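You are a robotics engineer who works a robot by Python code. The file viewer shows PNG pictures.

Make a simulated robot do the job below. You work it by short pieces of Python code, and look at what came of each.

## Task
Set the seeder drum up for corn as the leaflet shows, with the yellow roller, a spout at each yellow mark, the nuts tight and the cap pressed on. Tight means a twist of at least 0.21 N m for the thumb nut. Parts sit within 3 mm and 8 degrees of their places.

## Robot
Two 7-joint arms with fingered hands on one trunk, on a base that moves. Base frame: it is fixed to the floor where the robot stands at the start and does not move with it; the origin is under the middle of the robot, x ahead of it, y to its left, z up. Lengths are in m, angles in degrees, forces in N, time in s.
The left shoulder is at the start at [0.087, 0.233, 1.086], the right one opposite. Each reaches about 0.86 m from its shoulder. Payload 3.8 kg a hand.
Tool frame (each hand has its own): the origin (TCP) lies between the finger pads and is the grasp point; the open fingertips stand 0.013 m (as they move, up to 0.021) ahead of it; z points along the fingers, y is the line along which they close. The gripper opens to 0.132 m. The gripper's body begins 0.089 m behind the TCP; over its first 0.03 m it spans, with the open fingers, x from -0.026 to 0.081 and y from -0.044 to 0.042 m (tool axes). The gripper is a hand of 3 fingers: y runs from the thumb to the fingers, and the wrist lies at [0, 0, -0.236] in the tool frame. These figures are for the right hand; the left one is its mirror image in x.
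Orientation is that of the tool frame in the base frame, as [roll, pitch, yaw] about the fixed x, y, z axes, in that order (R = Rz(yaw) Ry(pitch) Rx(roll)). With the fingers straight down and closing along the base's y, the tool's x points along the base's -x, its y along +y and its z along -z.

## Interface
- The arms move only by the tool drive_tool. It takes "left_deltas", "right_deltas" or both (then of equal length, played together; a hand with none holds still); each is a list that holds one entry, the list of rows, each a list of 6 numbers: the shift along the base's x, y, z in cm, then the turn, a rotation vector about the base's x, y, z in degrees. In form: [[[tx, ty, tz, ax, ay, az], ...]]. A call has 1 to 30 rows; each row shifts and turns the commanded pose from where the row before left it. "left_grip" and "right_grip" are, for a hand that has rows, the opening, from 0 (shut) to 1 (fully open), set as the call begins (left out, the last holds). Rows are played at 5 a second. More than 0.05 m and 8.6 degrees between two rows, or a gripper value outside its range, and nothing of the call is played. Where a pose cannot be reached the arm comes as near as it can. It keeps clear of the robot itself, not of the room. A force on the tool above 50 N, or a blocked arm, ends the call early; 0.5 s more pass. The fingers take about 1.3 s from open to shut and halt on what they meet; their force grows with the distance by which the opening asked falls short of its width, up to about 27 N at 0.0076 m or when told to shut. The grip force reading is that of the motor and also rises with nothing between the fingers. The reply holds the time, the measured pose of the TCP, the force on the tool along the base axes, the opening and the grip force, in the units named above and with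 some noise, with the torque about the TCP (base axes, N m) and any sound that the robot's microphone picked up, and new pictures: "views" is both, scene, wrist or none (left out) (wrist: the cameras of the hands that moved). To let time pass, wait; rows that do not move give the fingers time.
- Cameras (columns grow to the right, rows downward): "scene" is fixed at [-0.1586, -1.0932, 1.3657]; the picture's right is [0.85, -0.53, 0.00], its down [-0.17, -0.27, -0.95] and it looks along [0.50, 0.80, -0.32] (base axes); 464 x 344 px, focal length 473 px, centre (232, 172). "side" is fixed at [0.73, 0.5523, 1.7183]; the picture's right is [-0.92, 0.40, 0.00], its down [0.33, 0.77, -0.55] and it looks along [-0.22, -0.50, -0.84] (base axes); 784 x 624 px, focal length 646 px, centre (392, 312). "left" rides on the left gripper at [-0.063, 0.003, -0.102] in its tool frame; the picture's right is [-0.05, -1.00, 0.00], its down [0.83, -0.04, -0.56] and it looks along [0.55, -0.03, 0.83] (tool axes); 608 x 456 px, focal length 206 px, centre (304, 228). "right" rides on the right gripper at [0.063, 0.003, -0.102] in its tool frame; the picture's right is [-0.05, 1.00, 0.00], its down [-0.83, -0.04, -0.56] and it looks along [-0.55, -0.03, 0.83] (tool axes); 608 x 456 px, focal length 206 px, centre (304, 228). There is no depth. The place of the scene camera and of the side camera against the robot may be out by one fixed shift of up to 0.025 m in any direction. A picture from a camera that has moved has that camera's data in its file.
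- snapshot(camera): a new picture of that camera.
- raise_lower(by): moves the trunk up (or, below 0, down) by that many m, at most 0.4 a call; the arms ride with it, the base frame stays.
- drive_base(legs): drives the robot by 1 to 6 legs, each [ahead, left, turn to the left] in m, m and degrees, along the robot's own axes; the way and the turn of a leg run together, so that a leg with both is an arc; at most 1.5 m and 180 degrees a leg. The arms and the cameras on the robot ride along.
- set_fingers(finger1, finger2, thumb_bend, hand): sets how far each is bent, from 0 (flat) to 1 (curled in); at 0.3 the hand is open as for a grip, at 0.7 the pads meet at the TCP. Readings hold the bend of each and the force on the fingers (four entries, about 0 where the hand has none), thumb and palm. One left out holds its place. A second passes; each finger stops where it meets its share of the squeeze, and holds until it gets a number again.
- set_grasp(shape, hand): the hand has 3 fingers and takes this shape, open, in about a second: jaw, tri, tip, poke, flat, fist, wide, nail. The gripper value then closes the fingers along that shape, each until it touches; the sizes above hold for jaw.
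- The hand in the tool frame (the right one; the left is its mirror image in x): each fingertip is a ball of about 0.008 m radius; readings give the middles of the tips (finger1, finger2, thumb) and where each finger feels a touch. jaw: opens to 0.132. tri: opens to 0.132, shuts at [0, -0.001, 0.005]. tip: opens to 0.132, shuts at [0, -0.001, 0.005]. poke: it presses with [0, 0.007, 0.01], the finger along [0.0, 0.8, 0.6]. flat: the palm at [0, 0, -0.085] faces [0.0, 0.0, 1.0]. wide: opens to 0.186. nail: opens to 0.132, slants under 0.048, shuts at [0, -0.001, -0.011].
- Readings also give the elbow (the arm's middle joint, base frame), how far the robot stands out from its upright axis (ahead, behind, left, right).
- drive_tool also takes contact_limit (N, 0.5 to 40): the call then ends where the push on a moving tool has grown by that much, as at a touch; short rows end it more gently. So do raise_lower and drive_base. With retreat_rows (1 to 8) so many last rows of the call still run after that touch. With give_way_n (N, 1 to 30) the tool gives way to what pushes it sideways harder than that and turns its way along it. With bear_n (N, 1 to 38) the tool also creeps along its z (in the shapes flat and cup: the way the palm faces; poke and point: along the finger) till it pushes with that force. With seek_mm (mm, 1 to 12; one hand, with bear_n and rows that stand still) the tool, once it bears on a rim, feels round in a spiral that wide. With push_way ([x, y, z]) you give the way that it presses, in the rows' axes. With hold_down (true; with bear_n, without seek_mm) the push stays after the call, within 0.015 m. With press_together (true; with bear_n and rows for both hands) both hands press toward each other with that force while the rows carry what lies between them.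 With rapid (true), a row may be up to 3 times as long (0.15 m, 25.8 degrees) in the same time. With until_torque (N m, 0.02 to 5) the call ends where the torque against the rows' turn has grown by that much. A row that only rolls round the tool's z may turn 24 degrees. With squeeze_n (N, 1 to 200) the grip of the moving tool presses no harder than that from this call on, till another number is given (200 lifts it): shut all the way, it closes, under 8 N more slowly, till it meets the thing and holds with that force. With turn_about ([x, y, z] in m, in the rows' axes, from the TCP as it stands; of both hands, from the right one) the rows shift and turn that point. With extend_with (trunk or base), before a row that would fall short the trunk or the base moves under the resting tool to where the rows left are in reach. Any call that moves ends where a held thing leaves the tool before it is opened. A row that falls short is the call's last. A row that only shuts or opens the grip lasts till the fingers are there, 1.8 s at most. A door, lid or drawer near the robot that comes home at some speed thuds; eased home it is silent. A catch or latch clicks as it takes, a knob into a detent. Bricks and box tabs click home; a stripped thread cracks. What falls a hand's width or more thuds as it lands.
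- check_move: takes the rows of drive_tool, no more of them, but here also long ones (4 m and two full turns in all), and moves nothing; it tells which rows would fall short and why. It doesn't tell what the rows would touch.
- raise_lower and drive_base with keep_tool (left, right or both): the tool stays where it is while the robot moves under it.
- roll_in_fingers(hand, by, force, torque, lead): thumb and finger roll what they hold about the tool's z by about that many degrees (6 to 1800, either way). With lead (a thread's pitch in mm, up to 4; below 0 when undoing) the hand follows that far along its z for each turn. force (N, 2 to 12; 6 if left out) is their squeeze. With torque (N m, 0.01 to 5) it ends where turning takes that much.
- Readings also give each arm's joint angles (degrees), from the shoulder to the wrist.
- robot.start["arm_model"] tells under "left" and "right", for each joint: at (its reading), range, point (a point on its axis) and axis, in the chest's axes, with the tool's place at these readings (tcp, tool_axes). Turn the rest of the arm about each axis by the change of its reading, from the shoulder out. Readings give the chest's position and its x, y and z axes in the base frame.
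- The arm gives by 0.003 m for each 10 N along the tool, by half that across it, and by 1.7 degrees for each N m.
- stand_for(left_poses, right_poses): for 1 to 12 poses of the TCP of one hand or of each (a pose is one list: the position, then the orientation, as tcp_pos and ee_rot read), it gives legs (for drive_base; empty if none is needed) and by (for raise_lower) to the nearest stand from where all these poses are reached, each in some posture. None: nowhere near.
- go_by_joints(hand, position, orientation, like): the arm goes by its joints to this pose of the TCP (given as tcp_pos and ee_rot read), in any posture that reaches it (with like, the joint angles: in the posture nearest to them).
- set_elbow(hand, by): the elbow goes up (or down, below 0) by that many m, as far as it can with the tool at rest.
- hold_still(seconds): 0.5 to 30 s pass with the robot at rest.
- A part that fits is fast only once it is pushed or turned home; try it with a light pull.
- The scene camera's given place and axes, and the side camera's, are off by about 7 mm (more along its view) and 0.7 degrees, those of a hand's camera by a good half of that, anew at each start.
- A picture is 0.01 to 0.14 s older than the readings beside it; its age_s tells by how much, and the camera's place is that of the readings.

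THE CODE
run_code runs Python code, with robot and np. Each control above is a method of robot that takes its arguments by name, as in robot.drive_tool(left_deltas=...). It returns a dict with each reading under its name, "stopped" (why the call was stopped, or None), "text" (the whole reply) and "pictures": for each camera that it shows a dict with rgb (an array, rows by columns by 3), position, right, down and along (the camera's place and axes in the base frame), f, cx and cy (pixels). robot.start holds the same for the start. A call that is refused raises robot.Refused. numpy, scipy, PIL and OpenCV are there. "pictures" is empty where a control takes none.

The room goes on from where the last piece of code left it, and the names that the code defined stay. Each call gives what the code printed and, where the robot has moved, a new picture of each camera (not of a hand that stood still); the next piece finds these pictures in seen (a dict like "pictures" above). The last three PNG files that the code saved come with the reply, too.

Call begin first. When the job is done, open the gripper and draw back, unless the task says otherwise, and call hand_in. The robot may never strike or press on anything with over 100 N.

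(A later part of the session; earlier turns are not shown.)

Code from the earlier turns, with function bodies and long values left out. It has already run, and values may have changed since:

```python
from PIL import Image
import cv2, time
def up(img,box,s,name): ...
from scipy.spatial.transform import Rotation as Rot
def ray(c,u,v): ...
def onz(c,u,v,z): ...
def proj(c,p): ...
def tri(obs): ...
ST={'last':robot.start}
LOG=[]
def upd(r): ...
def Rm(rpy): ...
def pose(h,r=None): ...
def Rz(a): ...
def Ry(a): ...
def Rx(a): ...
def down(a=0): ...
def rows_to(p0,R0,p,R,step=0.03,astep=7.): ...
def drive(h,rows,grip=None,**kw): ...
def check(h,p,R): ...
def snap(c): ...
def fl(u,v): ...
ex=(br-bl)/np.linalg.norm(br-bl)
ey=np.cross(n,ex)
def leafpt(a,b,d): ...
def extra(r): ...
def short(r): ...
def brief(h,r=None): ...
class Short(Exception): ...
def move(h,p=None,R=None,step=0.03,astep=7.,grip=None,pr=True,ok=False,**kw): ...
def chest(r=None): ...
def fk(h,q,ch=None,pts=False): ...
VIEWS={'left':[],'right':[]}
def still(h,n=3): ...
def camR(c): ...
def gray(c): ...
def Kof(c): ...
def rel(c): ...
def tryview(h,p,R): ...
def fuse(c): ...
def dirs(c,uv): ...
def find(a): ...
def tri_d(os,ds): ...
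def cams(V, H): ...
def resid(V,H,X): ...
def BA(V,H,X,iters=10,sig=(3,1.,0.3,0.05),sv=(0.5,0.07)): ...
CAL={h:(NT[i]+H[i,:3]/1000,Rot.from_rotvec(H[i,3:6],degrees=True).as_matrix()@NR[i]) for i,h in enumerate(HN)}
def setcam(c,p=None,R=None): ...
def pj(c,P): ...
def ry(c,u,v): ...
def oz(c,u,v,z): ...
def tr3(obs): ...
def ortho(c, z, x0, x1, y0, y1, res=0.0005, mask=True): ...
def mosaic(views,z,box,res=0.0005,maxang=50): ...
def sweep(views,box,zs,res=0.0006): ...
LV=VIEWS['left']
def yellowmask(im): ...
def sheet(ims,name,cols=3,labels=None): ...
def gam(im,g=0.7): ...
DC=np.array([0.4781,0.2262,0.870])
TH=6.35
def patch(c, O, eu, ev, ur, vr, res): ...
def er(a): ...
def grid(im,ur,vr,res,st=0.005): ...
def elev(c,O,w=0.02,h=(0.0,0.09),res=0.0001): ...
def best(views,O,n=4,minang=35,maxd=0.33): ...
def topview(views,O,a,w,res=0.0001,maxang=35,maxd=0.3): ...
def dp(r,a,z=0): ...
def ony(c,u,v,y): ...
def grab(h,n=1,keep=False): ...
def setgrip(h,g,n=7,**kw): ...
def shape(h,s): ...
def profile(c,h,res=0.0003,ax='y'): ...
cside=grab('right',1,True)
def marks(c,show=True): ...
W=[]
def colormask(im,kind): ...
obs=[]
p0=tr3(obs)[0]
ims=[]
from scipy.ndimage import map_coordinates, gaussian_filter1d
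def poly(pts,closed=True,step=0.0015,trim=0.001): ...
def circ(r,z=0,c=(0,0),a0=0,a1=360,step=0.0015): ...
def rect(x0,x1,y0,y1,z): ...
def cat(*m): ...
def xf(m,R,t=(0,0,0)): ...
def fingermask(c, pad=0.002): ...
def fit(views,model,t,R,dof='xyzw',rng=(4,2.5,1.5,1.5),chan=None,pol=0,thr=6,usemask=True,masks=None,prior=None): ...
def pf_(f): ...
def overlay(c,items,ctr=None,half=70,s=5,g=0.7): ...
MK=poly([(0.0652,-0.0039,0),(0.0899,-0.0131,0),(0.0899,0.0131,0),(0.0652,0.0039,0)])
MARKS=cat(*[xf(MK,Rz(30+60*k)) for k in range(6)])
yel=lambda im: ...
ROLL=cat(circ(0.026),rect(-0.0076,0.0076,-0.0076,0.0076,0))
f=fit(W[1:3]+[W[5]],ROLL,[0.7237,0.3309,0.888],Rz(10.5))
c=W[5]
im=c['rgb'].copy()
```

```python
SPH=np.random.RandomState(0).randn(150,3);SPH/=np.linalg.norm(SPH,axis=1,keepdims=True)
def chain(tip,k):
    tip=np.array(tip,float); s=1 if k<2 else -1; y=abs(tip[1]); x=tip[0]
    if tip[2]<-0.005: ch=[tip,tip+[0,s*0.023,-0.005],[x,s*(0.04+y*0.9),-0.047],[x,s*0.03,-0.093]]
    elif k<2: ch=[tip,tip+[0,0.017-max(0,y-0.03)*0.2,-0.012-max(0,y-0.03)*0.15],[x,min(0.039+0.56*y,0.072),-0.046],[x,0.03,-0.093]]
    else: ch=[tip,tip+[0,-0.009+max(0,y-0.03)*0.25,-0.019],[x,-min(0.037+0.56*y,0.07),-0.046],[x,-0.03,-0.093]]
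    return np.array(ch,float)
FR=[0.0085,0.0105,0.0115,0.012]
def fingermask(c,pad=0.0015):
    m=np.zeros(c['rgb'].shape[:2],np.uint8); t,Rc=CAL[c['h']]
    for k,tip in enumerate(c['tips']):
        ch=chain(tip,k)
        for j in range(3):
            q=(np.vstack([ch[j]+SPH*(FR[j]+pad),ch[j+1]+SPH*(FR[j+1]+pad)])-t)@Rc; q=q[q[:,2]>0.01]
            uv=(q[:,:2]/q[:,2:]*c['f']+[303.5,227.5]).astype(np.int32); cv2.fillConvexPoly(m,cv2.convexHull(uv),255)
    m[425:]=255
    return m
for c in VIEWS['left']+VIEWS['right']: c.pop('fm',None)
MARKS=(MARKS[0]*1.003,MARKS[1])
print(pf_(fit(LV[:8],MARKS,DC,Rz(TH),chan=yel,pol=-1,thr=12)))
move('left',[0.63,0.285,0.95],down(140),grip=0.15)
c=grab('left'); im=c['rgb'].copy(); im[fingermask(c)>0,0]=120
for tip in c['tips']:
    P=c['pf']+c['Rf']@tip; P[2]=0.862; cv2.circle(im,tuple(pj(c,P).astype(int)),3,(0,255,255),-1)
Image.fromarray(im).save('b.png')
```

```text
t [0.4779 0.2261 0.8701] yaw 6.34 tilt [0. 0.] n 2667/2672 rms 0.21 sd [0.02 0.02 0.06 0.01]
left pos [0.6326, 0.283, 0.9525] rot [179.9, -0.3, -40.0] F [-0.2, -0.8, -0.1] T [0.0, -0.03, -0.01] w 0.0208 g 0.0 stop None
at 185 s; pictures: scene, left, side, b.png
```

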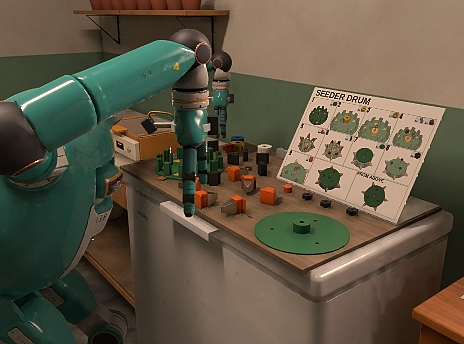

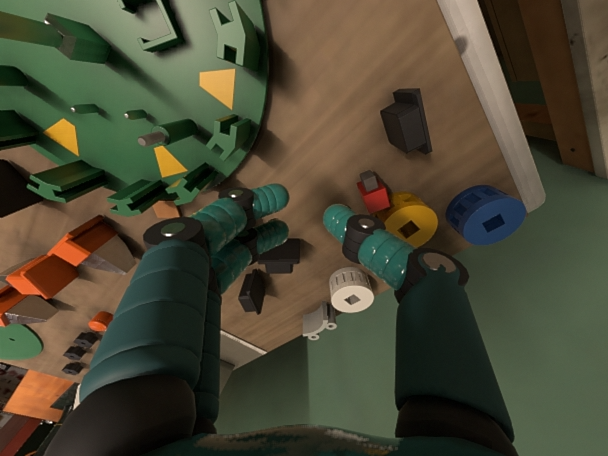

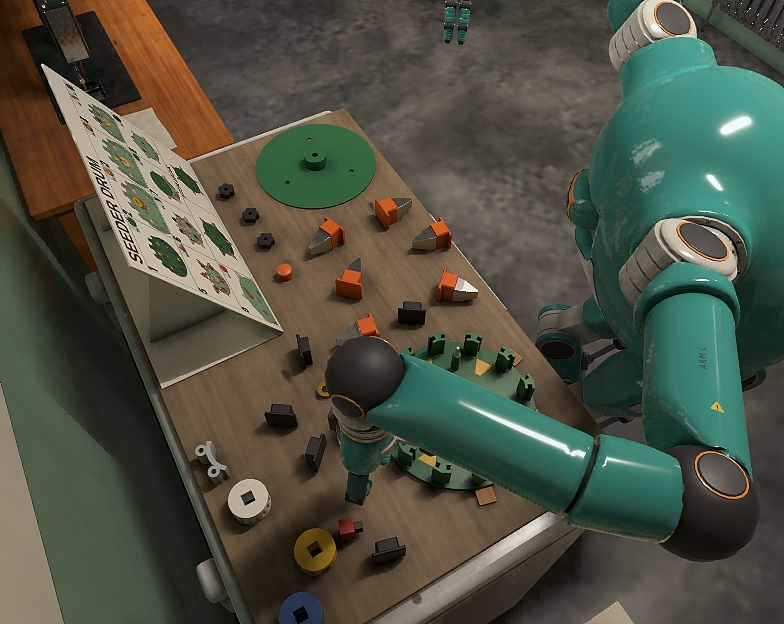

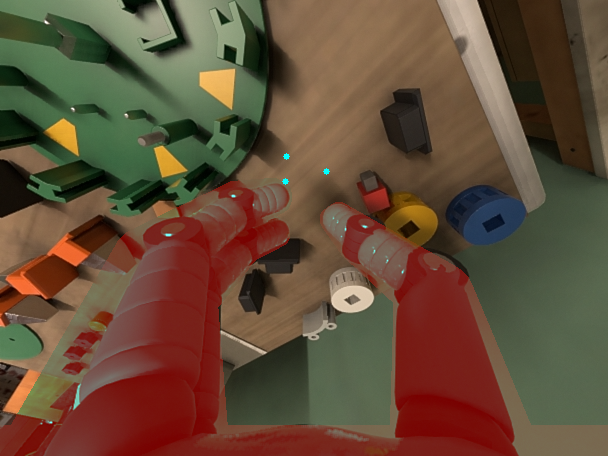

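```python
move('left',[0.643,0.283,0.89],down(140))
r=drive('left',[[0,0,-0.1,0,0,0]]*25,contact_limit=2); print(r['text'])
c=grab('left'); print(c['pf'],ST['last']['left_mean force'],ST['last']['left_fingertips'],ST['last']['left_finger forces'])
ctouch=c
move('left',[0.643,0.283,0.95],down(140))
```

```text
left pos [0.6411, 0.285, 0.887] rot [179.8, -0.1, -40.3] F [-1.0, -0.7, -0.3] T [-0.02, -0.02, 0.03] w 0.02 g 0.0 stop None 
time_s: 189.6
left_tcp_pos: [0.6426, 0.2841, 0.8763]
left_ee_rot: [179.9, -0.1, -40.3]
left_contact_force: [0.1, 0.2, 0.6]
left_wrist_torque: [0.01, 0.01, 0.0]
left_width: 0.02
left_grip_force: 0.0
left_shape: jaw
left_bend: [0.64, 0.64, 0.64]
left_finger forces: [0.1, 0.1, 0.1, 0.1, 0.4, 0.0]
left_fingertips: [[-0.0117, 0.018, 0.0051], [0.0119, 0.0186, 0.0053], [0.0002, -0.0186, 0.0038]]
left_touch: [-, -, [-0.0033, -0.021, 0.0138]]
left_joint angles: [122.7, 111.4, -103.5, 105.0, -77.2, 78.9, 98.5]
left_elbow: [0.4258, 0.4842, 1.1632]
right_tcp_pos: [0.1811, -0.394, 1.0491]
right_ee_rot: [-180.0, 0.1, 147.8]
right_contact_force: [0.3, 0.9, -0.5]
right_wrist_torque: [0.0, 0.0, -0.02]
right_width: 0.1317
right_grip_force: 0.0
right_shape: jaw
right_bend: [0.3, 0.3, 0.3]
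right_finger forces: [0.1, 0.1, 0.0, 0.0, 0.0, 0.0]
right_fingertips: [[0.0123, 0.074, 0.0044], [-0.0114, 0.0741, 0.005], [-0.0008, -0.0746, 0.0049]]
right_joint angles: [133.4, 100.6, -77.1, 114.9, 117.2, -105.3, -42.9]
right_elbow: [-0.0997, -0.4386, 1.1962]
left joints allow a turn about the tool's z of: [270.0, -70.0]
trunk travel left (down, up): [-0.374, 0.107]
robot x, y, heading: [0.0222, 0.0993, -32.3]
stands out: [0.472, 0.28, 0.612, 0.593]
chest position: [0.0553, 0.0792, 1.0732]
chest axes: [[0.7532, -0.4785, -0.4513], [0.5362, 0.8441, 0.0], [0.3809, -0.242, 0.8924]]
stopped in row 15 (left hand): the force on the tool changed by as much as was asked; the commanded pose now lies on the row's line, as far along as the tool got
[0.6423 0.2835 0.8759] [0.02, 0.15, 0.39] [[-0.0117, 0.018, 0.0051], [0.0119, 0.0186, 0.0053], [0.0002, -0.0186, 0.0038]] [0.1, 0.1, 0.0, 0.1, 0.4, 0.0]
left pos [0.6424, 0.2817, 0.9493] rot [-179.8, 0.2, -39.8] F [-0.4, -0.3, -0.1] T [-0.05, 0.02, 0.04] w 0.0202 g 0.0 stop None
at 191 s; pictures: scene, left, side
```

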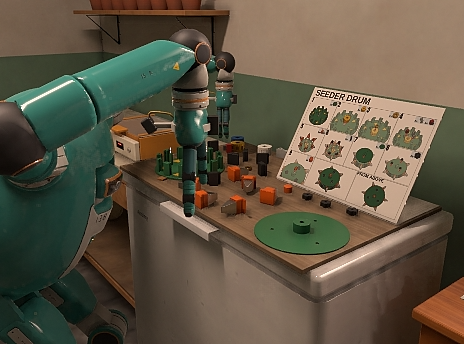

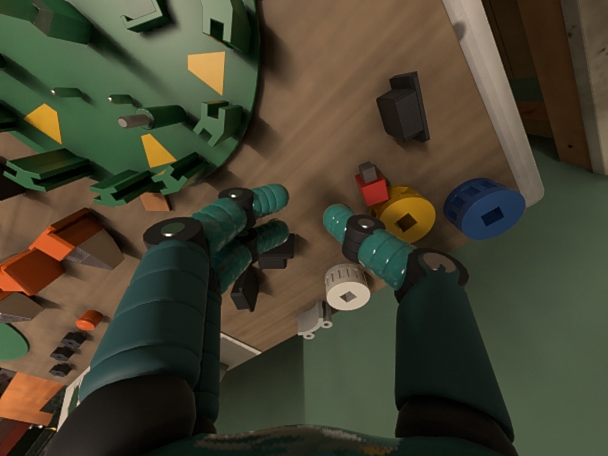

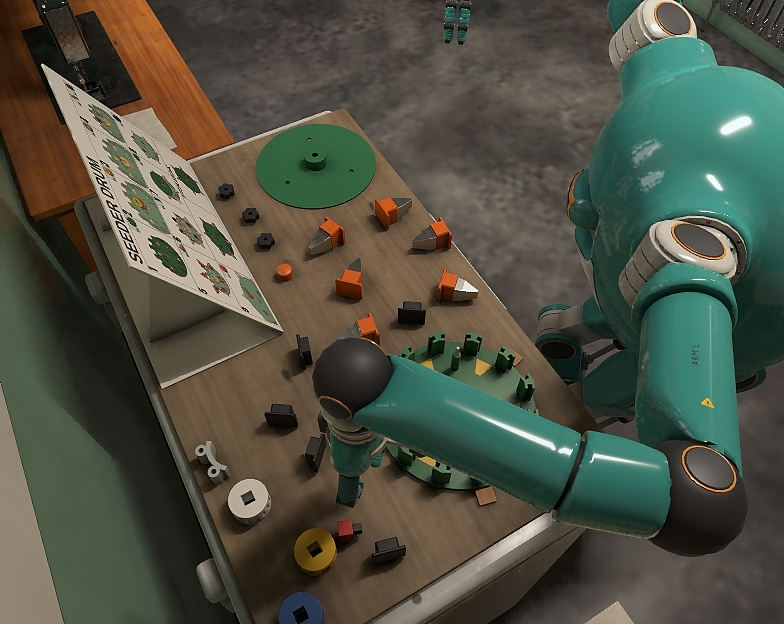

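```python
for r in LOG[-8:]: print(r['time_s'],r['left_tcp_pos'],r['left_ee_rot'],r['chest position'],r['stopped'],[k for k in extra(r)])
for i in range(4):
    c=grab('left'); print(c['p'],c['pf'],ST['last']['chest position'])
print(pf_(fit([c],MARKS,DC,Rz(TH),chan=yel,pol=-1,thr=12,dof='xyz')))
print(pf_(fit([ctouch],MARKS,DC,Rz(TH),chan=yel,pol=-1,thr=12,dof='xyz')))
```

```text
181.4 [0.7408, 0.2601, 0.9588] [-179.8, -0.1, -120.0] [0.0554, 0.0791, 1.0732] None []
181.9 [0.7408, 0.2606, 0.9589] [-179.8, -0.1, -119.9] [0.0554, 0.0791, 1.0732] None ['left_mean force', 'right_mean force']
184.6 [0.6326, 0.283, 0.9525] [179.9, -0.3, -40.0] [0.0553, 0.0792, 1.0733] None []
185.1 [0.6328, 0.2828, 0.9524] [179.8, -0.2, -40.1] [0.0554, 0.0792, 1.0732] None ['left_mean force', 'right_mean force']
186.1 [0.6411, 0.285, 0.887] [179.8, -0.1, -40.3] [0.0556, 0.0791, 1.0732] None []
189.6 [0.6426, 0.2841, 0.8763] [179.9, -0.1, -40.3] [0.0553, 0.0792, 1.0732] stopped in row 15 (left hand): the force on the tool changed by as much as was asked; the commanded pose now lies on the row's line, as far along as the tool got ['left_touch', 'stopped in row 15 (left hand)']
190.1 [0.6426, 0.2842, 0.8763] [179.9, -0.1, -40.3] [0.0554, 0.0792, 1.0732] None ['left_mean force', 'left_touch', 'right_mean force']
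191.2 [0.6424, 0.2817, 0.9493] [-179.8, 0.2, -39.8] [0.0553, 0.0792, 1.0732] None []
[0.6426 0.2818 0.949 ] [0.6425 0.2822 0.9491] [0.0554, 0.0792, 1.0732]
[0.6426 0.2818 0.9489] [0.6425 0.2822 0.949 ] [0.0554, 0.0792, 1.0732]
[0.6426 0.2818 0.9489] [0.6425 0.2822 0.949 ] [0.0554, 0.0792, 1.0732]
[0.6426 0.2818 0.9489] [0.6425 0.2822 0.949 ] [0.0554, 0.0792, 1.0732]
t [0.4782 0.2261 0.8704] yaw 6.35 tilt [0. 0.] n 163/168 rms 0.21 sd [0.09 0.1  0.16]
t [0.4778 0.2257 0.8693] yaw 6.35 tilt [0. 0.] n 102/112 rms 0.14 sd [0.07 0.08 0.11]
at 193 s; pictures: scene, side
```

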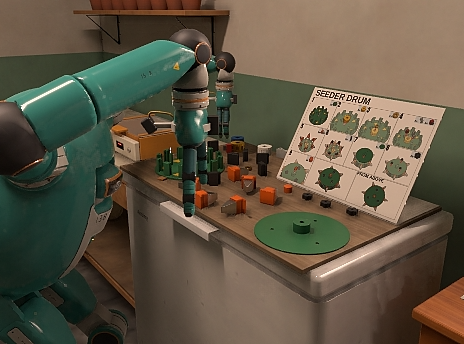

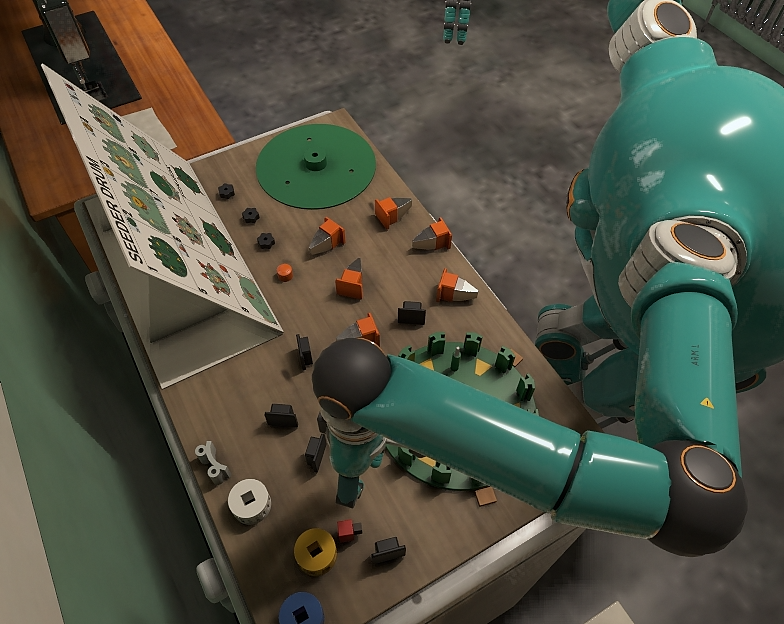

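```python
ZT=0.862
AV=VIEWS['left']+VIEWS['right']
def mp(u,v): return np.array([0.82-v*0.0007,0.46-u*0.0007])
BL0=[mp(120,245),mp(360,182),mp(385,262),mp(462,150),mp(580,238),mp(571,492)]
SP0=[mp(567,385),mp(700,402),mp(855,405),mp(605,600),mp(750,650),mp(864,568)]
def nearest(views,O,n=3,maxang=30):
    L=[]
    for c in views:
        d=np.array(O)-c['C']; ang=np.degrees(np.arctan2(np.hypot(*d[:2]),-d[2]))
        im,mk=patch(c,O,er(-90),er(0),(-0.025,0.025),(-0.025,0.025),0.002)
        if ang<maxang and mk.mean()>0.97: L.append((np.linalg.norm(d)*(1+ang/40),c))
    L.sort(key=lambda t:t[0]); return [c for _,c in L[:n]]
ims=[]
for b in BL0:
    O=[*b,0.901]
    for c in nearest(AV,O,2,45):
        im,mk=patch(c,O,er(-90),er(0),(-0.033,0.033),(-0.033,0.033),0.0002); ims.append(grid(gam(im,0.5),(-0.033,0.033),(-0.033,0.033),0.0002,0.01))
sheet(ims,'a.png',4)
ims=[]
for b in SP0:
    O=[*b,0.901]
    for c in nearest(AV,O,2,45):
        im,mk=patch(c,O,er(-90),er(0),(-0.045,0.045),(-0.045,0.045),0.00027); ims.append(grid(gam(im,0.8),(-0.045,0.045),(-0.045,0.045),0.00027,0.01))
sheet(ims,'b.png',4)
up(gam(cside['rgb'][::-1,::-1].copy(),0.6),(190,270,560,456),3,'c.png')
```

```text
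at 193 s; pictures: a.png, b.png, c.png
```

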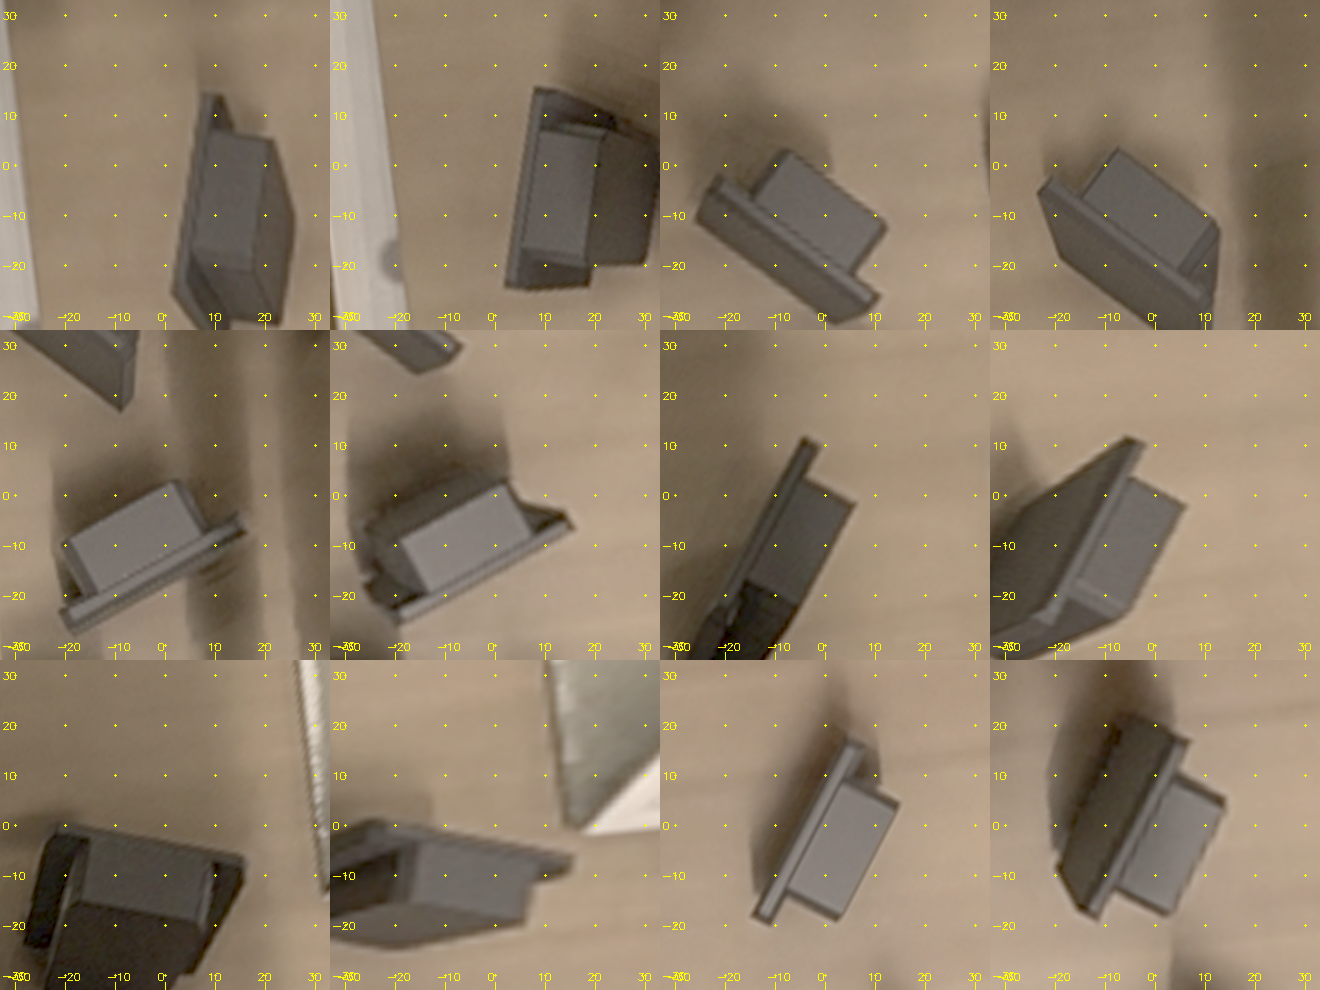

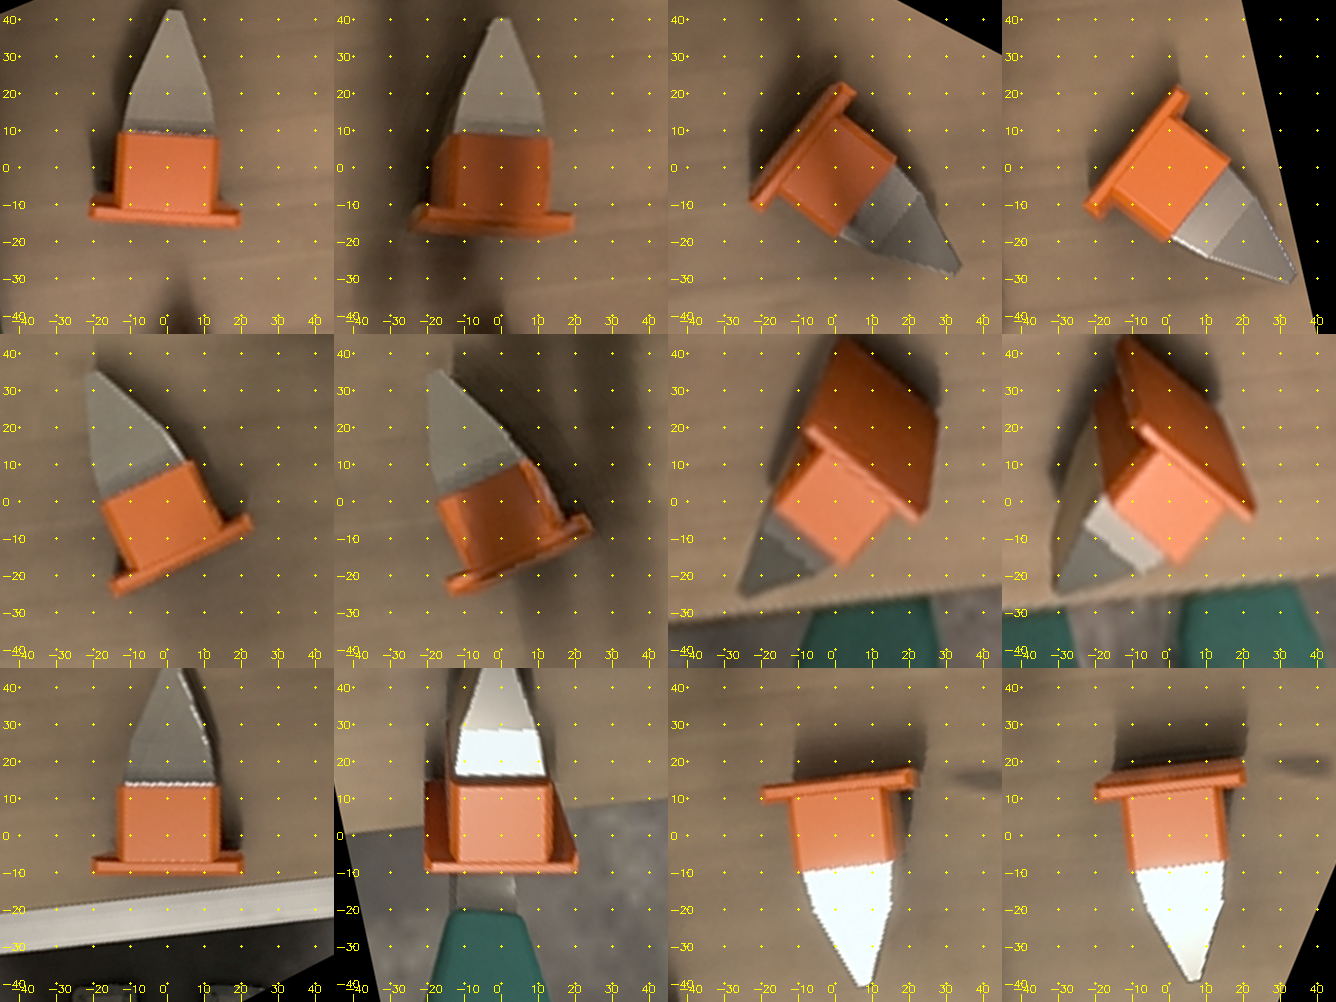

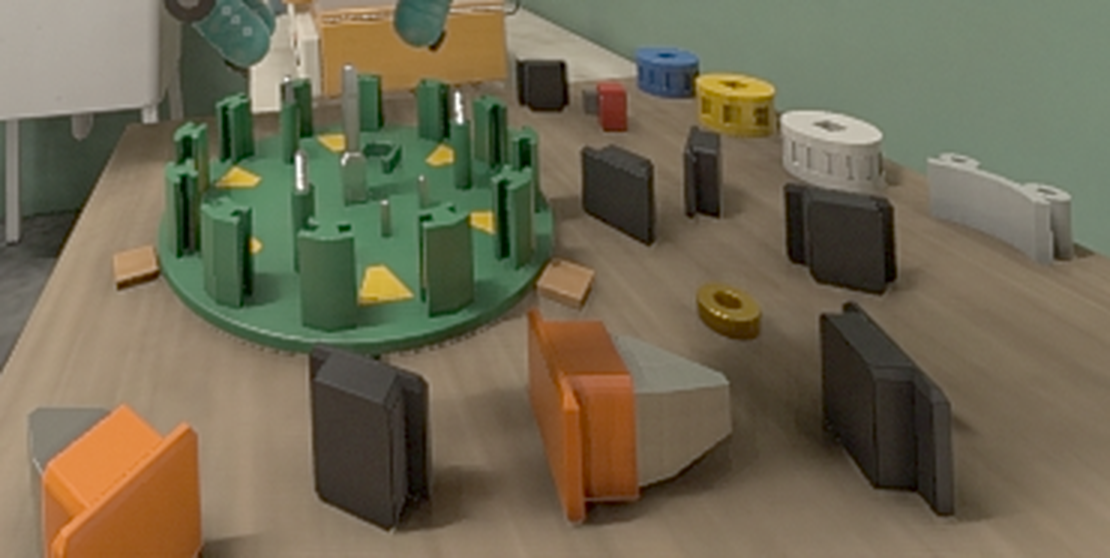

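```python
def tv(O,w,n=2,res=None,views=None,g=0.7,maxang=45,a=0):
    res=res or w*2/330; out=[]
    for c in nearest(views or AV,O,n,maxang):
        im,mk=patch(c,O,er(a-90),er(a),(-w,w),(-w,w),res); out.append(grid(gam(im,g),(-w,w),(-w,w),res,0.01 if w>0.021 else 0.005))
    return out
ims=tv([0.686,0.325,0.892],0.025,4)+tv([0.80,0.17,0.89],0.04,4)+tv([*mp(486,258),0.87],0.02,4)
sheet(ims,'a.png',4)
ims=tv([*mp(797,272),0.878],0.02,4)+tv([*mp(907,258),0.872],0.02,4)+tv([*mp(1001,246),0.872],0.02,2)+tv([*mp(1108,212),0.872],0.02,2)
sheet(ims,'b.png',4)
print(mp(486,258),mp(797,272),mp(907,258),mp(1001,246),mp(1108,212))
```

```text
[0.6394 0.1198] [ 0.6296 -0.0979] [ 0.6394 -0.1749] [ 0.6478 -0.2407] [ 0.6716 -0.3156]
at 193 s; pictures: a.png, b.png
```

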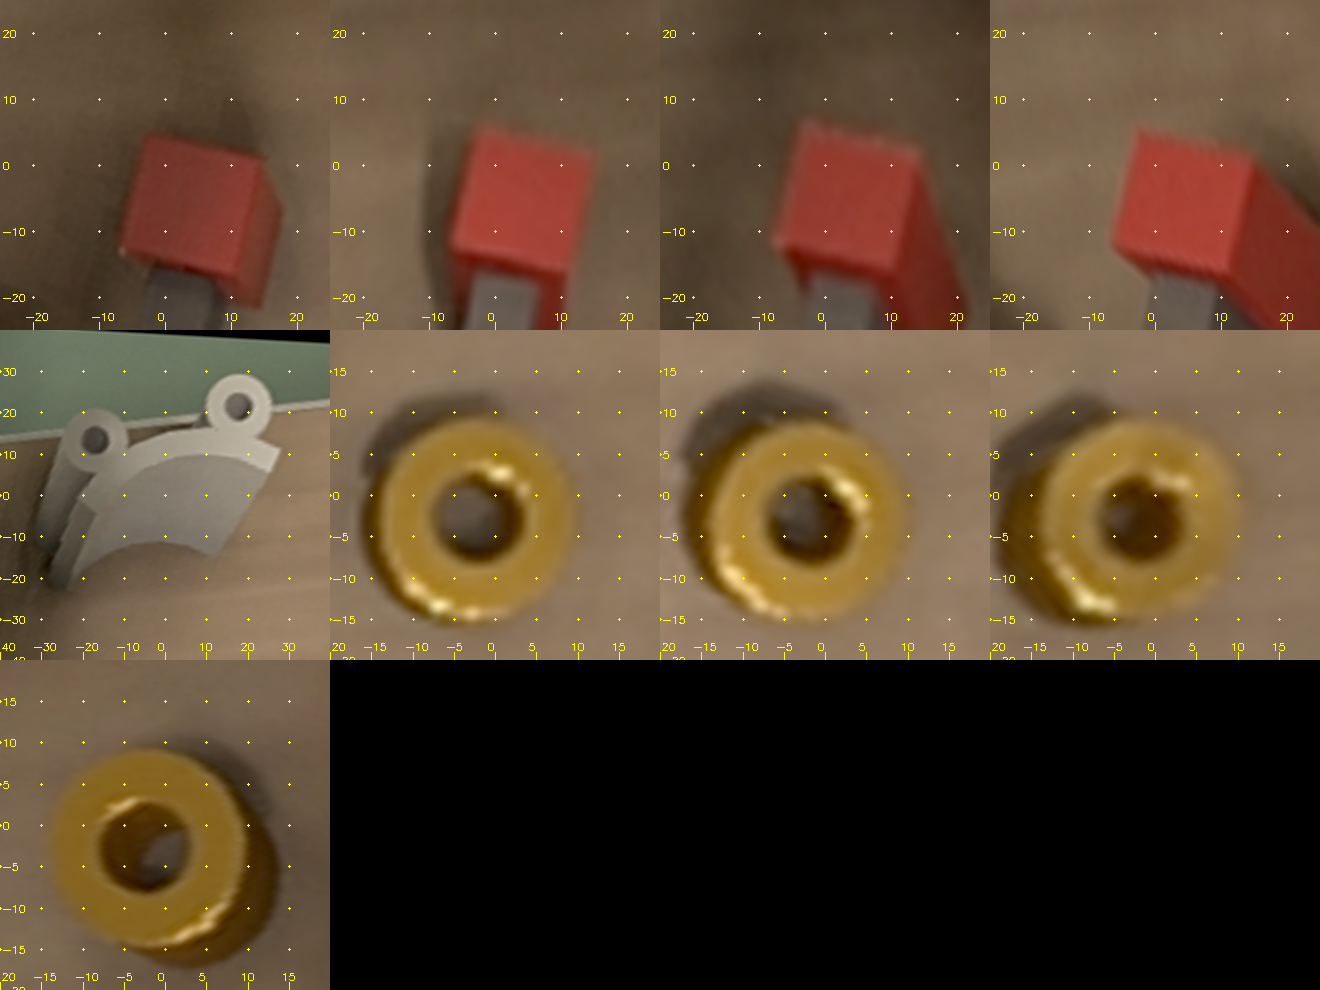

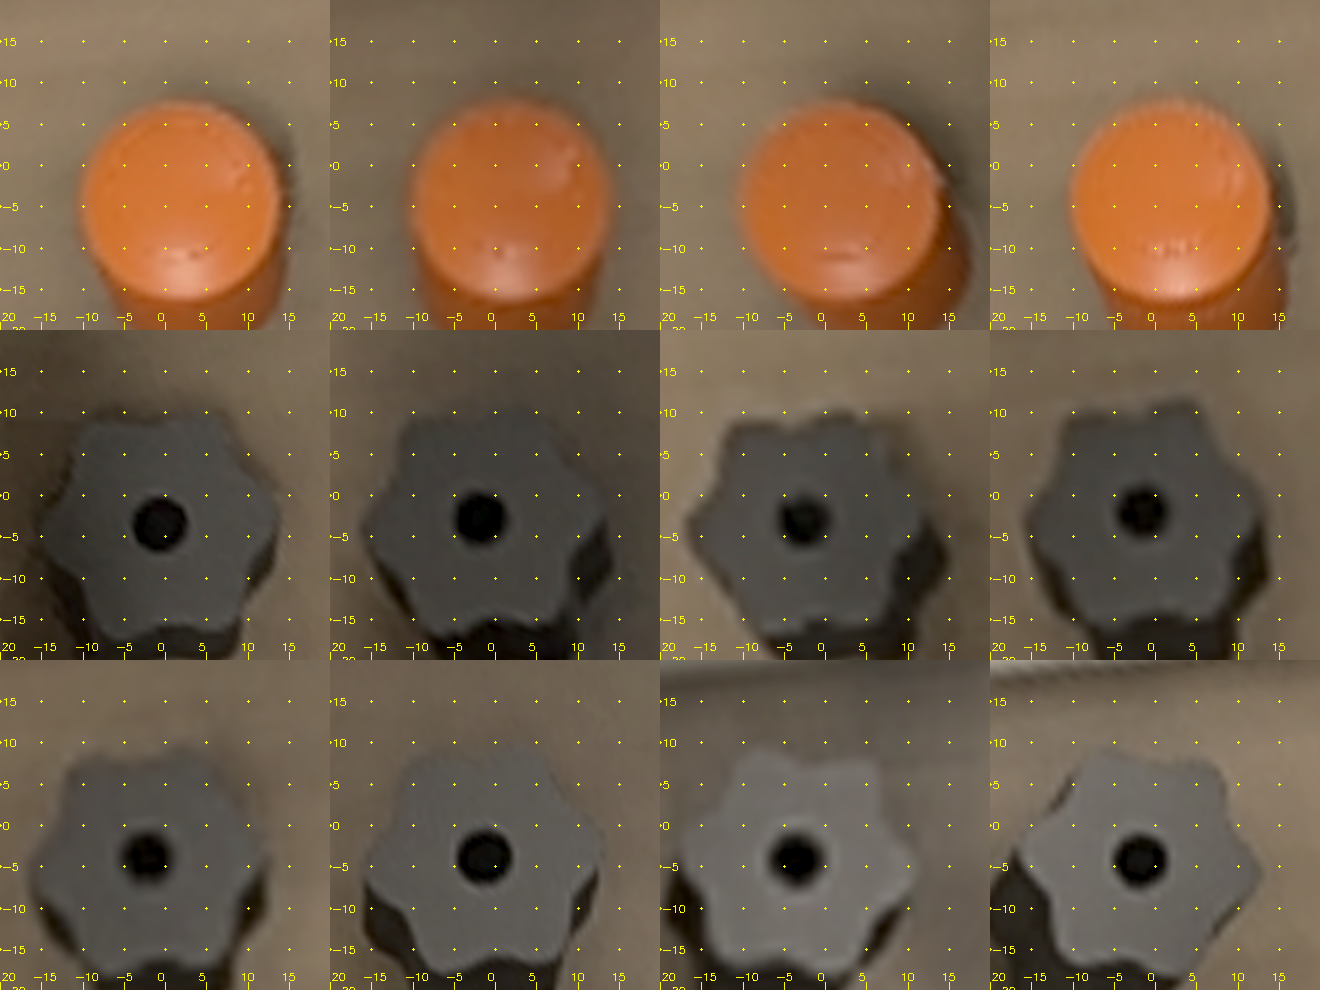

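```python
from scipy.spatial import cKDTree
def boxpts(x0,x1,y0,y1,z0,z1,s=0.002):
    g=np.stack(np.meshgrid(*[np.linspace(a,b,max(2,int(abs(b-a)/s)+1)) for a,b in ((x0,x1),(y0,y1),(z0,z1))],indexing='ij'),-1).reshape(-1,3); return g
def cylpts(r,z0,z1,c=(0,0),s=0.002):
    P=[circ(r,z,c,step=s)[0] for z in np.linspace(z0,z1,max(2,int((z1-z0)/s)+1))]+[circ(q,z1,c,step=s)[0] for q in np.arange(0.001,r,s)]
    return np.vstack(P)
def place(P,t,yaw): return P@Rz(yaw).T+t
G={}
G['blank']=np.vstack([boxpts(-0.002,0.002,-0.0205,0.0205,-0.039,0),boxpts(0.002,0.013,-0.0135,0.0135,-0.039,0)])
G['spout']=np.vstack([boxpts(-0.002,0.002,-0.0205,0.0205,-0.039,0),boxpts(0.002,0.022,-0.0135,0.0135,-0.039,0)]+[boxpts(x,x+0.001,-w,w,-0.0195-hh,-0.0195+hh) for x,w,hh in zip(np.linspace(0.022,0.056,15),np.linspace(0.0125,0.003,15),np.linspace(0.018,0.007,15))])
G['roller']=cylpts(0.0256,-0.026,0); G['brush']=np.vstack([boxpts(-0.009,0.009,-0.009,0.009,-0.03,0),boxpts(0.009,0.02,-0.005,0.005,-0.024,-0.006)])
G['nut']=cylpts(0.012,-0.008,0);G['cap']=cylpts(0.012,-0.018,0);G['knob']=cylpts(0.0145,-0.012,0)
G['cover']=np.vstack([cylpts(0.11,-0.003,0,s=0.004),cylpts(0.018,0,0.02)])
G['guide']=boxpts(-0.016,0.008,-0.026,0.026,-0.028,0)
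D_=[]
for k in range(12):
    for s in (-1,1):
        D_.append(place(np.vstack([boxpts(0.091,0.095,s*0.015,s*0.027,0,0.0395),boxpts(0.101,0.105,s*0.015,s*0.028,0,0.0395),boxpts(0.095,0.101,s*0.0215,s*0.027,0,0.0395)]),0,30*k))
D_+= [place(np.vstack([cylpts(0.0055,0,0.0395,(0.068,0)),cylpts(0.003,0.0395,0.0575,(0.068,0))]),0,a) for a in (0,120,240)]
D_+= [place(cylpts(0.003,0,0.017,(0.042,0)),0,a) for a in (-26,-76)]
D_+= [place(np.vstack([boxpts(0.0335,0.058,s*0.0097,s*0.012,0,0.009) for s in (-1,1)]+[boxpts(0.0555,0.058,-0.012,0.012,0,0.009)]),0,60)]
D_+= [boxpts(-0.007,0.007,-0.007,0.007,0,0.025),cylpts(0.005,0.025,0.0795),cylpts(0.1125,-0.002,0,s=0.003)]
G['drum']=np.vstack(D_)
DC=np.array([0.4780,0.2261,0.870])
OBJ={'drum':('drum',DC,TH),'roller':('roller',np.array([0.7234,0.3307,0.888]),10.8),'white':('roller',np.array([0.785,0.237,0.888]),0),'blue':('roller',np.array([0.766,0.397,0.888]),0),
 'brush':('brush',np.array([0.6805,0.3215,0.892]),167),'guide':('guide',np.array([0.817,0.169,0.89]),15),'nut':('nut',np.array([0.6367,0.122,0.87]),0),'cap':('cap',np.array([0.6255,-0.0997,0.88]),0),'cover':('cover',np.array([0.494,-0.322,0.865]),0)}
for i,(b,(r_,u_,a)) in enumerate(zip(BL0,[(7.5,-5,-98),(-6.5,-15,-37),(-2.5,-15,30),(-12.5,-7,-118),(-4,-4.5,169),(-3.5,-1,-117)])): OBJ['b%d'%i]=('blank',np.array([b[0]+u_/1000,b[1]-r_/1000,0.901]),a)
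for i,(b,(r_,u_,a)) in enumerate(zip(SP0,[(-0.5,-13,-3),(-9,5.5,-129),(4,-14.5,27),(8,7.5,141),(0,-8,0),(1,14,-174)])): OBJ['s%d'%i]=('spout',np.array([b[0]+u_/1000,b[1]-r_/1000,0.901]),a)
for i,p in enumerate([(0.6364,-0.173),(0.644,-0.239),(0.6675,-0.313)]): OBJ['k%d'%i]=('knob',np.array([*p,0.874]),0)
def leafcloud():
    return np.array([np.array([0.663,0.005,0.862])+ex*a+ey*b for a in np.arange(0,0.43,0.005) for b in np.arange(0,0.31,0.005)])
LEAF=leafcloud()
def tipsfor(w,off=0.0): return [[-0.012,w/2+0.0078+off,0.005],[0.012,w/2+0.0078+off,0.005],[0,-w/2-0.0095+off,0.004]]
def clear(p,R,w,skip=(),h='left',top=3,tips=None):
    C=[];Rr=[];nm=[]
    for k,tip in enumerate(tips if tips is not None else tipsfor(w)):
        ch=chain(tip,k); fr=[0.0085,0.0095,0.0105,0.012]
        for j in range(3):
            for u in np.linspace(0,1,8): C.append(ch[j]*(1-u)+ch[j+1]*u);Rr.append(fr[j]*(1-u)+fr[j+1]*u);nm.append('f%d.%d'%(k,j))
    sx=-1 if h=='left' else 1
    C+=[[0,0,-0.13],[sx*0.063,0,-0.11]];Rr+=[0.047,0.022];nm+=['palm','cam']
    C=np.array(C)@R.T+p;Rr=np.array(Rr);out=[]
    for name,(g,t,yw) in list(OBJ.items())+[('leaf',(None,None,None))]:
        if name in skip: continue
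        if g is None: key='leaf';Q=C
        else: key=g;Q=(C-t)@Rz(yw)
        if key not in KD: KD[key]=cKDTree(LEAF if g is None else G[g])
        d=KD[key].query(Q)[0]-Rr; out.append((round(float(d.min())*1000,1),name,nm[d.argmin()]))
    return sorted(out)[:top]
KD={}
CMD={}
def sync(h): CMD[h]=list(pose(h))
def go(h,p=None,R=None,step=0.03,astep=7.,grip=None,pr=False,ok=False,**kw):
    if h not in CMD: sync(h)
    p0,R0=CMD[h]
    p=p0 if p is None else np.array(p,float); R=R0 if R is None else R
    rows=rows_to(p0,R0,p,R,step,astep)
    while rows:
        r=drive(h,rows[:30],grip,**kw); rows=rows[30:]
        if r['stopped'] or short(r): break
    pm,Rm_=pose(h)
    if r['stopped'] or short(r) or 'bear_n' in kw or 'give_way_n' in kw: sync(h)
    elif np.linalg.norm(r[h+'_contact_force'])<2.5:
        k=0.3 if np.linalg.norm(p-p0)>0.008 else 0.0
        CMD[h]=[p+k*(pm-p),Rot.from_rotvec(k*Rot.from_matrix(Rm_@R.T).as_rotvec()).as_matrix()@R]
    else: CMD[h]=[p,R]
    if pr or short(r) or r['stopped']: brief(h)
    if short(r) and not ok: raise Short('fell short')
    return r
def nudge(h,d=(0,0,0),dR=np.eye(3),**kw): return go(h,CMD[h][0]+np.array(d),dR@CMD[h][1],**kw)
def turnto(h,p,yaw,**kw):
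    # turn about the vertical by the way that keeps joint 7 in range
    R0=CMD[h][1]; y0=np.degrees(np.arctan2(-R0[1,0],-R0[0,0])); q7=ST['last'][h+'_joint angles'][6]
    sg=1 if h=='left' else -1
    d=(yaw-y0+180)%360-180
    if abs(q7+sg*d)>abs(q7+sg*(d-360*np.sign(d))): d-=360*np.sign(d)
    n=int(abs(d)//120)+1; p0=CMD[h][0].copy()
    for i in range(1,n+1): r=go(h,p0+(np.array(p)-p0)*i/n,down(y0+d*i/n),**kw)
    return r
for yw in (200,210,220): print(yw,clear(np.array([0.7234,0.3307,0.885]),down(yw),0.066,['roller']))
for yw in (106,116,126): print(yw,clear(DC+[0,0,0.023],down(yw),0.058))
sync('left');print(check('left',[0.7234,0.3307,0.95],down(208)))
```

```text
200 [(20.7, 'white', 'f1.0'), (28.3, 'blue', 'f2.0'), (33.9, 'b0', 'f2.1')]
210 [(22.0, 'white', 'f1.0'), (25.4, 'b0', 'f2.1'), (32.2, 'brush', 'f2.0')]
220 [(17.5, 'b0', 'f2.1'), (21.2, 'white', 'f0.0'), (26.7, 'brush', 'f2.0')]
106 [(3.9, 'drum', 'f2.1'), (79.6, 'b2', 'f2.1'), (118.4, 'b5', 'f1.1')]
116 [(8.4, 'drum', 'f2.0'), (86.0, 'b2', 'f2.1'), (109.5, 'b5', 'f1.1')]
126 [(4.0, 'drum', 'f2.0'), (93.6, 'b2', 'f2.1'), (101.4, 'b5', 'f1.1')]
every row is in reach
left fingertips at the last pose, as now bent (base frame): [[0.721, 0.31, 0.946], [0.742, 0.322, 0.946], [0.714, 0.349, 0.947]]
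at 193 s; pictures: scene, side
```

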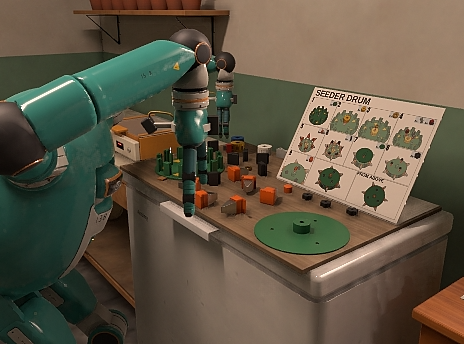

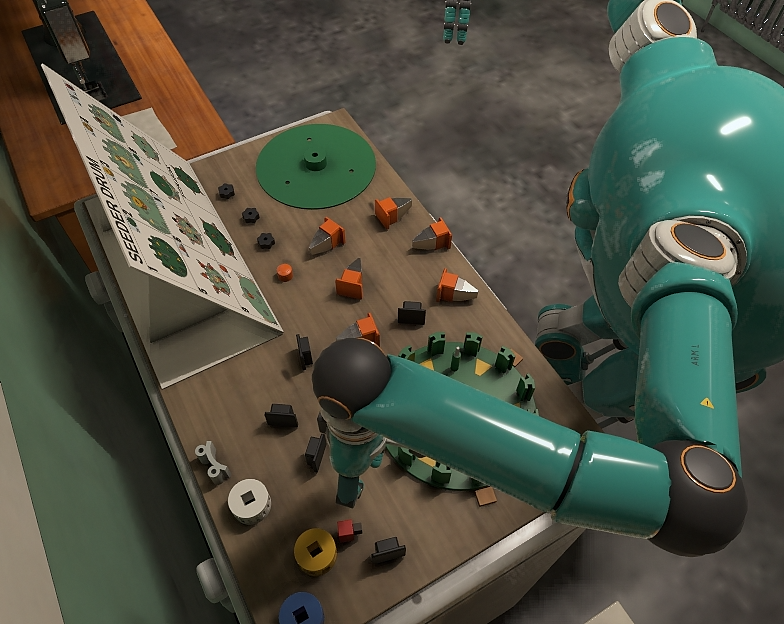

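```python
ROLL=cat(circ(0.0256),rect(-0.0076,0.0076,-0.0076,0.0076,0))
go('left',[0.7234,0.3307,0.95],down(210),grip=0.52); go('left',[0.7234,0.3307,0.92],pr=True)
c=grab('left'); print(c['q']); f=fit([c],ROLL,OBJ['roller'][1],Rz(10.8),dof='xyw'); print(pf_(f),c['pf'])
Image.fromarray(overlay(c,[(ROLL,f['t'],f['R'])],half=80,s=4)).save('a.png')
```

```text
left pos [0.7218, 0.332, 0.9209] rot [179.9, 0.1, 29.8] F [0.0, 0.2, 0.2] T [0.05, 0.04, -0.01] w 0.0675 g 0.1 stop None 
[116.4, 105.0, -93.7, 79.6, -73.9, 87.1, 150.8]
t [0.7254 0.3317 0.888 ] yaw 11.34 tilt [0. 0.] n 147/147 rms 0.12 sd [0.06 0.05 0.99] [0.7218 0.3315 0.9202]
at 197 s; pictures: scene, left, side, a.png
```

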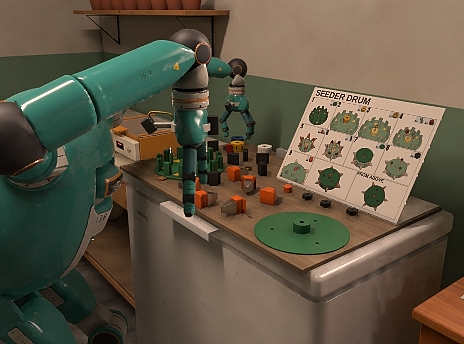

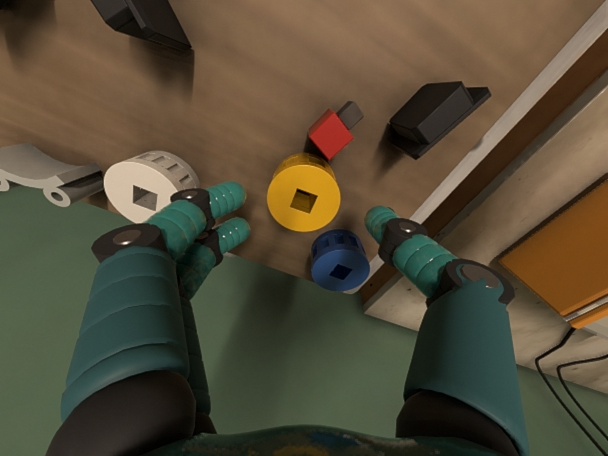

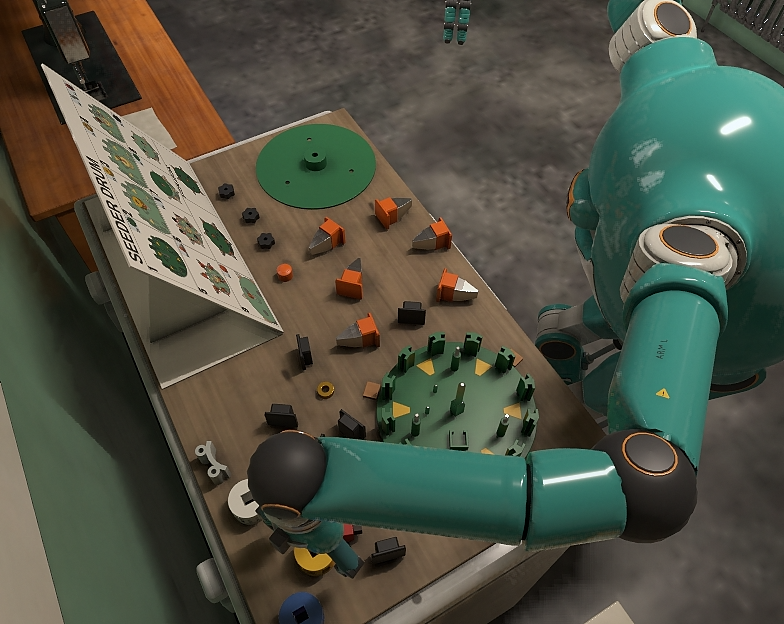

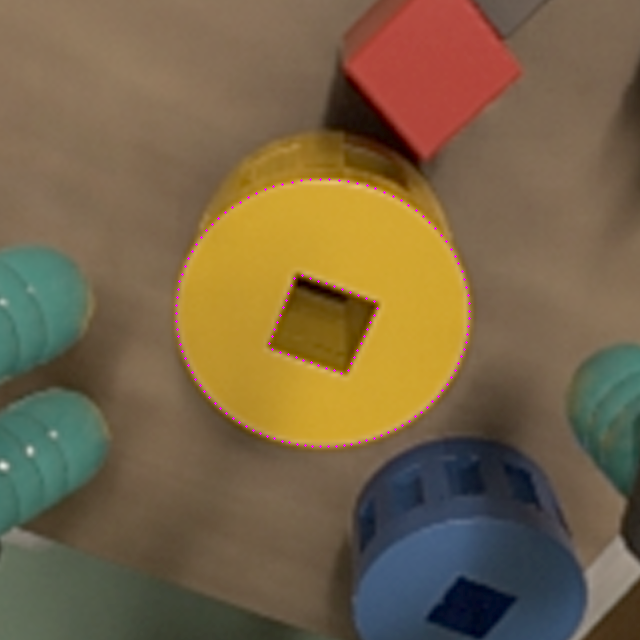

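```python
vs=W[1:3]+[W[5],c]
for r_,hs in ((0.025,0.0075),(0.0253,0.0075),(0.0256,0.0076),(0.026,0.0077)):
    M=cat(circ(r_),rect(-hs,hs,-hs,hs,0))
    print(r_,pf_(fit(vs,M,[0.724,0.331,0.889],Rz(11))))
    print('    ',[fit([v],M,[0.724,0.331,0.889],Rz(11))['t'].round(4).tolist() for v in vs])
# brush as a cross check
BR=rect(-0.009,0.009,-0.009,0.009,0)
print(pf_(fit(W[:3]+[W[5],c],BR,OBJ['brush'][1],Rz(167))))
for v in W[:3]+[W[5],c]: print(pf_(fit([v],BR,OBJ['brush'][1],Rz(167),dof='xyw')))
```

```text
0.025 t [0.724  0.3308 0.8914] yaw 11.20 tilt [0. 0.] n 529/573 rms 0.37 sd [0.04 0.03 0.09 0.61]
     [[0.7234, 0.3309, 0.8912], [0.7239, 0.3305, 0.891], [0.7241, 0.331, 0.8906], [0.724, 0.3308, 0.8914]]
0.0253 t [0.7238 0.3309 0.8904] yaw 11.19 tilt [0. 0.] n 488/580 rms 0.40 sd [0.04 0.04 0.13 0.66]
     [[0.7236, 0.3309, 0.8894], [0.7236, 0.3304, 0.8891], [0.7235, 0.3312, 0.8886], [0.7246, 0.3312, 0.8899]]
0.0256 t [0.7237 0.3308 0.8886] yaw 10.76 tilt [0. 0.] n 411/524 rms 0.37 sd [0.04 0.04 0.13 0.76]
     [[0.7239, 0.3308, 0.8875], [0.7234, 0.3302, 0.8872], [0.723, 0.3314, 0.8866], [0.7253, 0.3316, 0.8884]]
0.026 t [0.7235 0.3308 0.8873] yaw 10.56 tilt [0. 0.] n 298/490 rms 0.39 sd [0.05 0.05 0.13 0.93]
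     [[0.7242, 0.3307, 0.885], [0.7231, 0.33, 0.8847], [0.7223, 0.3317, 0.884], [0.7261, 0.3321, 0.8863]]
t [0.6806 0.3214 0.8952] yaw 166.30 tilt [0. 0.] n 115/139 rms 0.38 sd [0.08 0.07 0.21 0.54]
t [0.6796 0.3217 0.892 ] yaw 166.84 tilt [0. 0.] n 44/44 rms 0.16 sd [0.1  0.11 0.82]
t [0.6784 0.3203 0.892 ] yaw 168.42 tilt [0. 0.] n 23/37 rms 0.22 sd [0.09 0.1  0.85]
t [0.6787 0.3199 0.892 ] yaw 167.68 tilt [0. 0.] n 23/37 rms 0.17 sd [0.1  0.12 0.9 ]
t [0.6785 0.3204 0.892 ] yaw 167.73 tilt [0. 0.] n 33/43 rms 0.30 sd [0.16 0.12 1.12]
t [0.6811 0.3225 0.892 ] yaw 164.88 tilt [0. 0.] n 44/44 rms 0.25 sd [0.08 0.09 0.7 ]
at 197 s; pictures: none, as the robot has not moved
```

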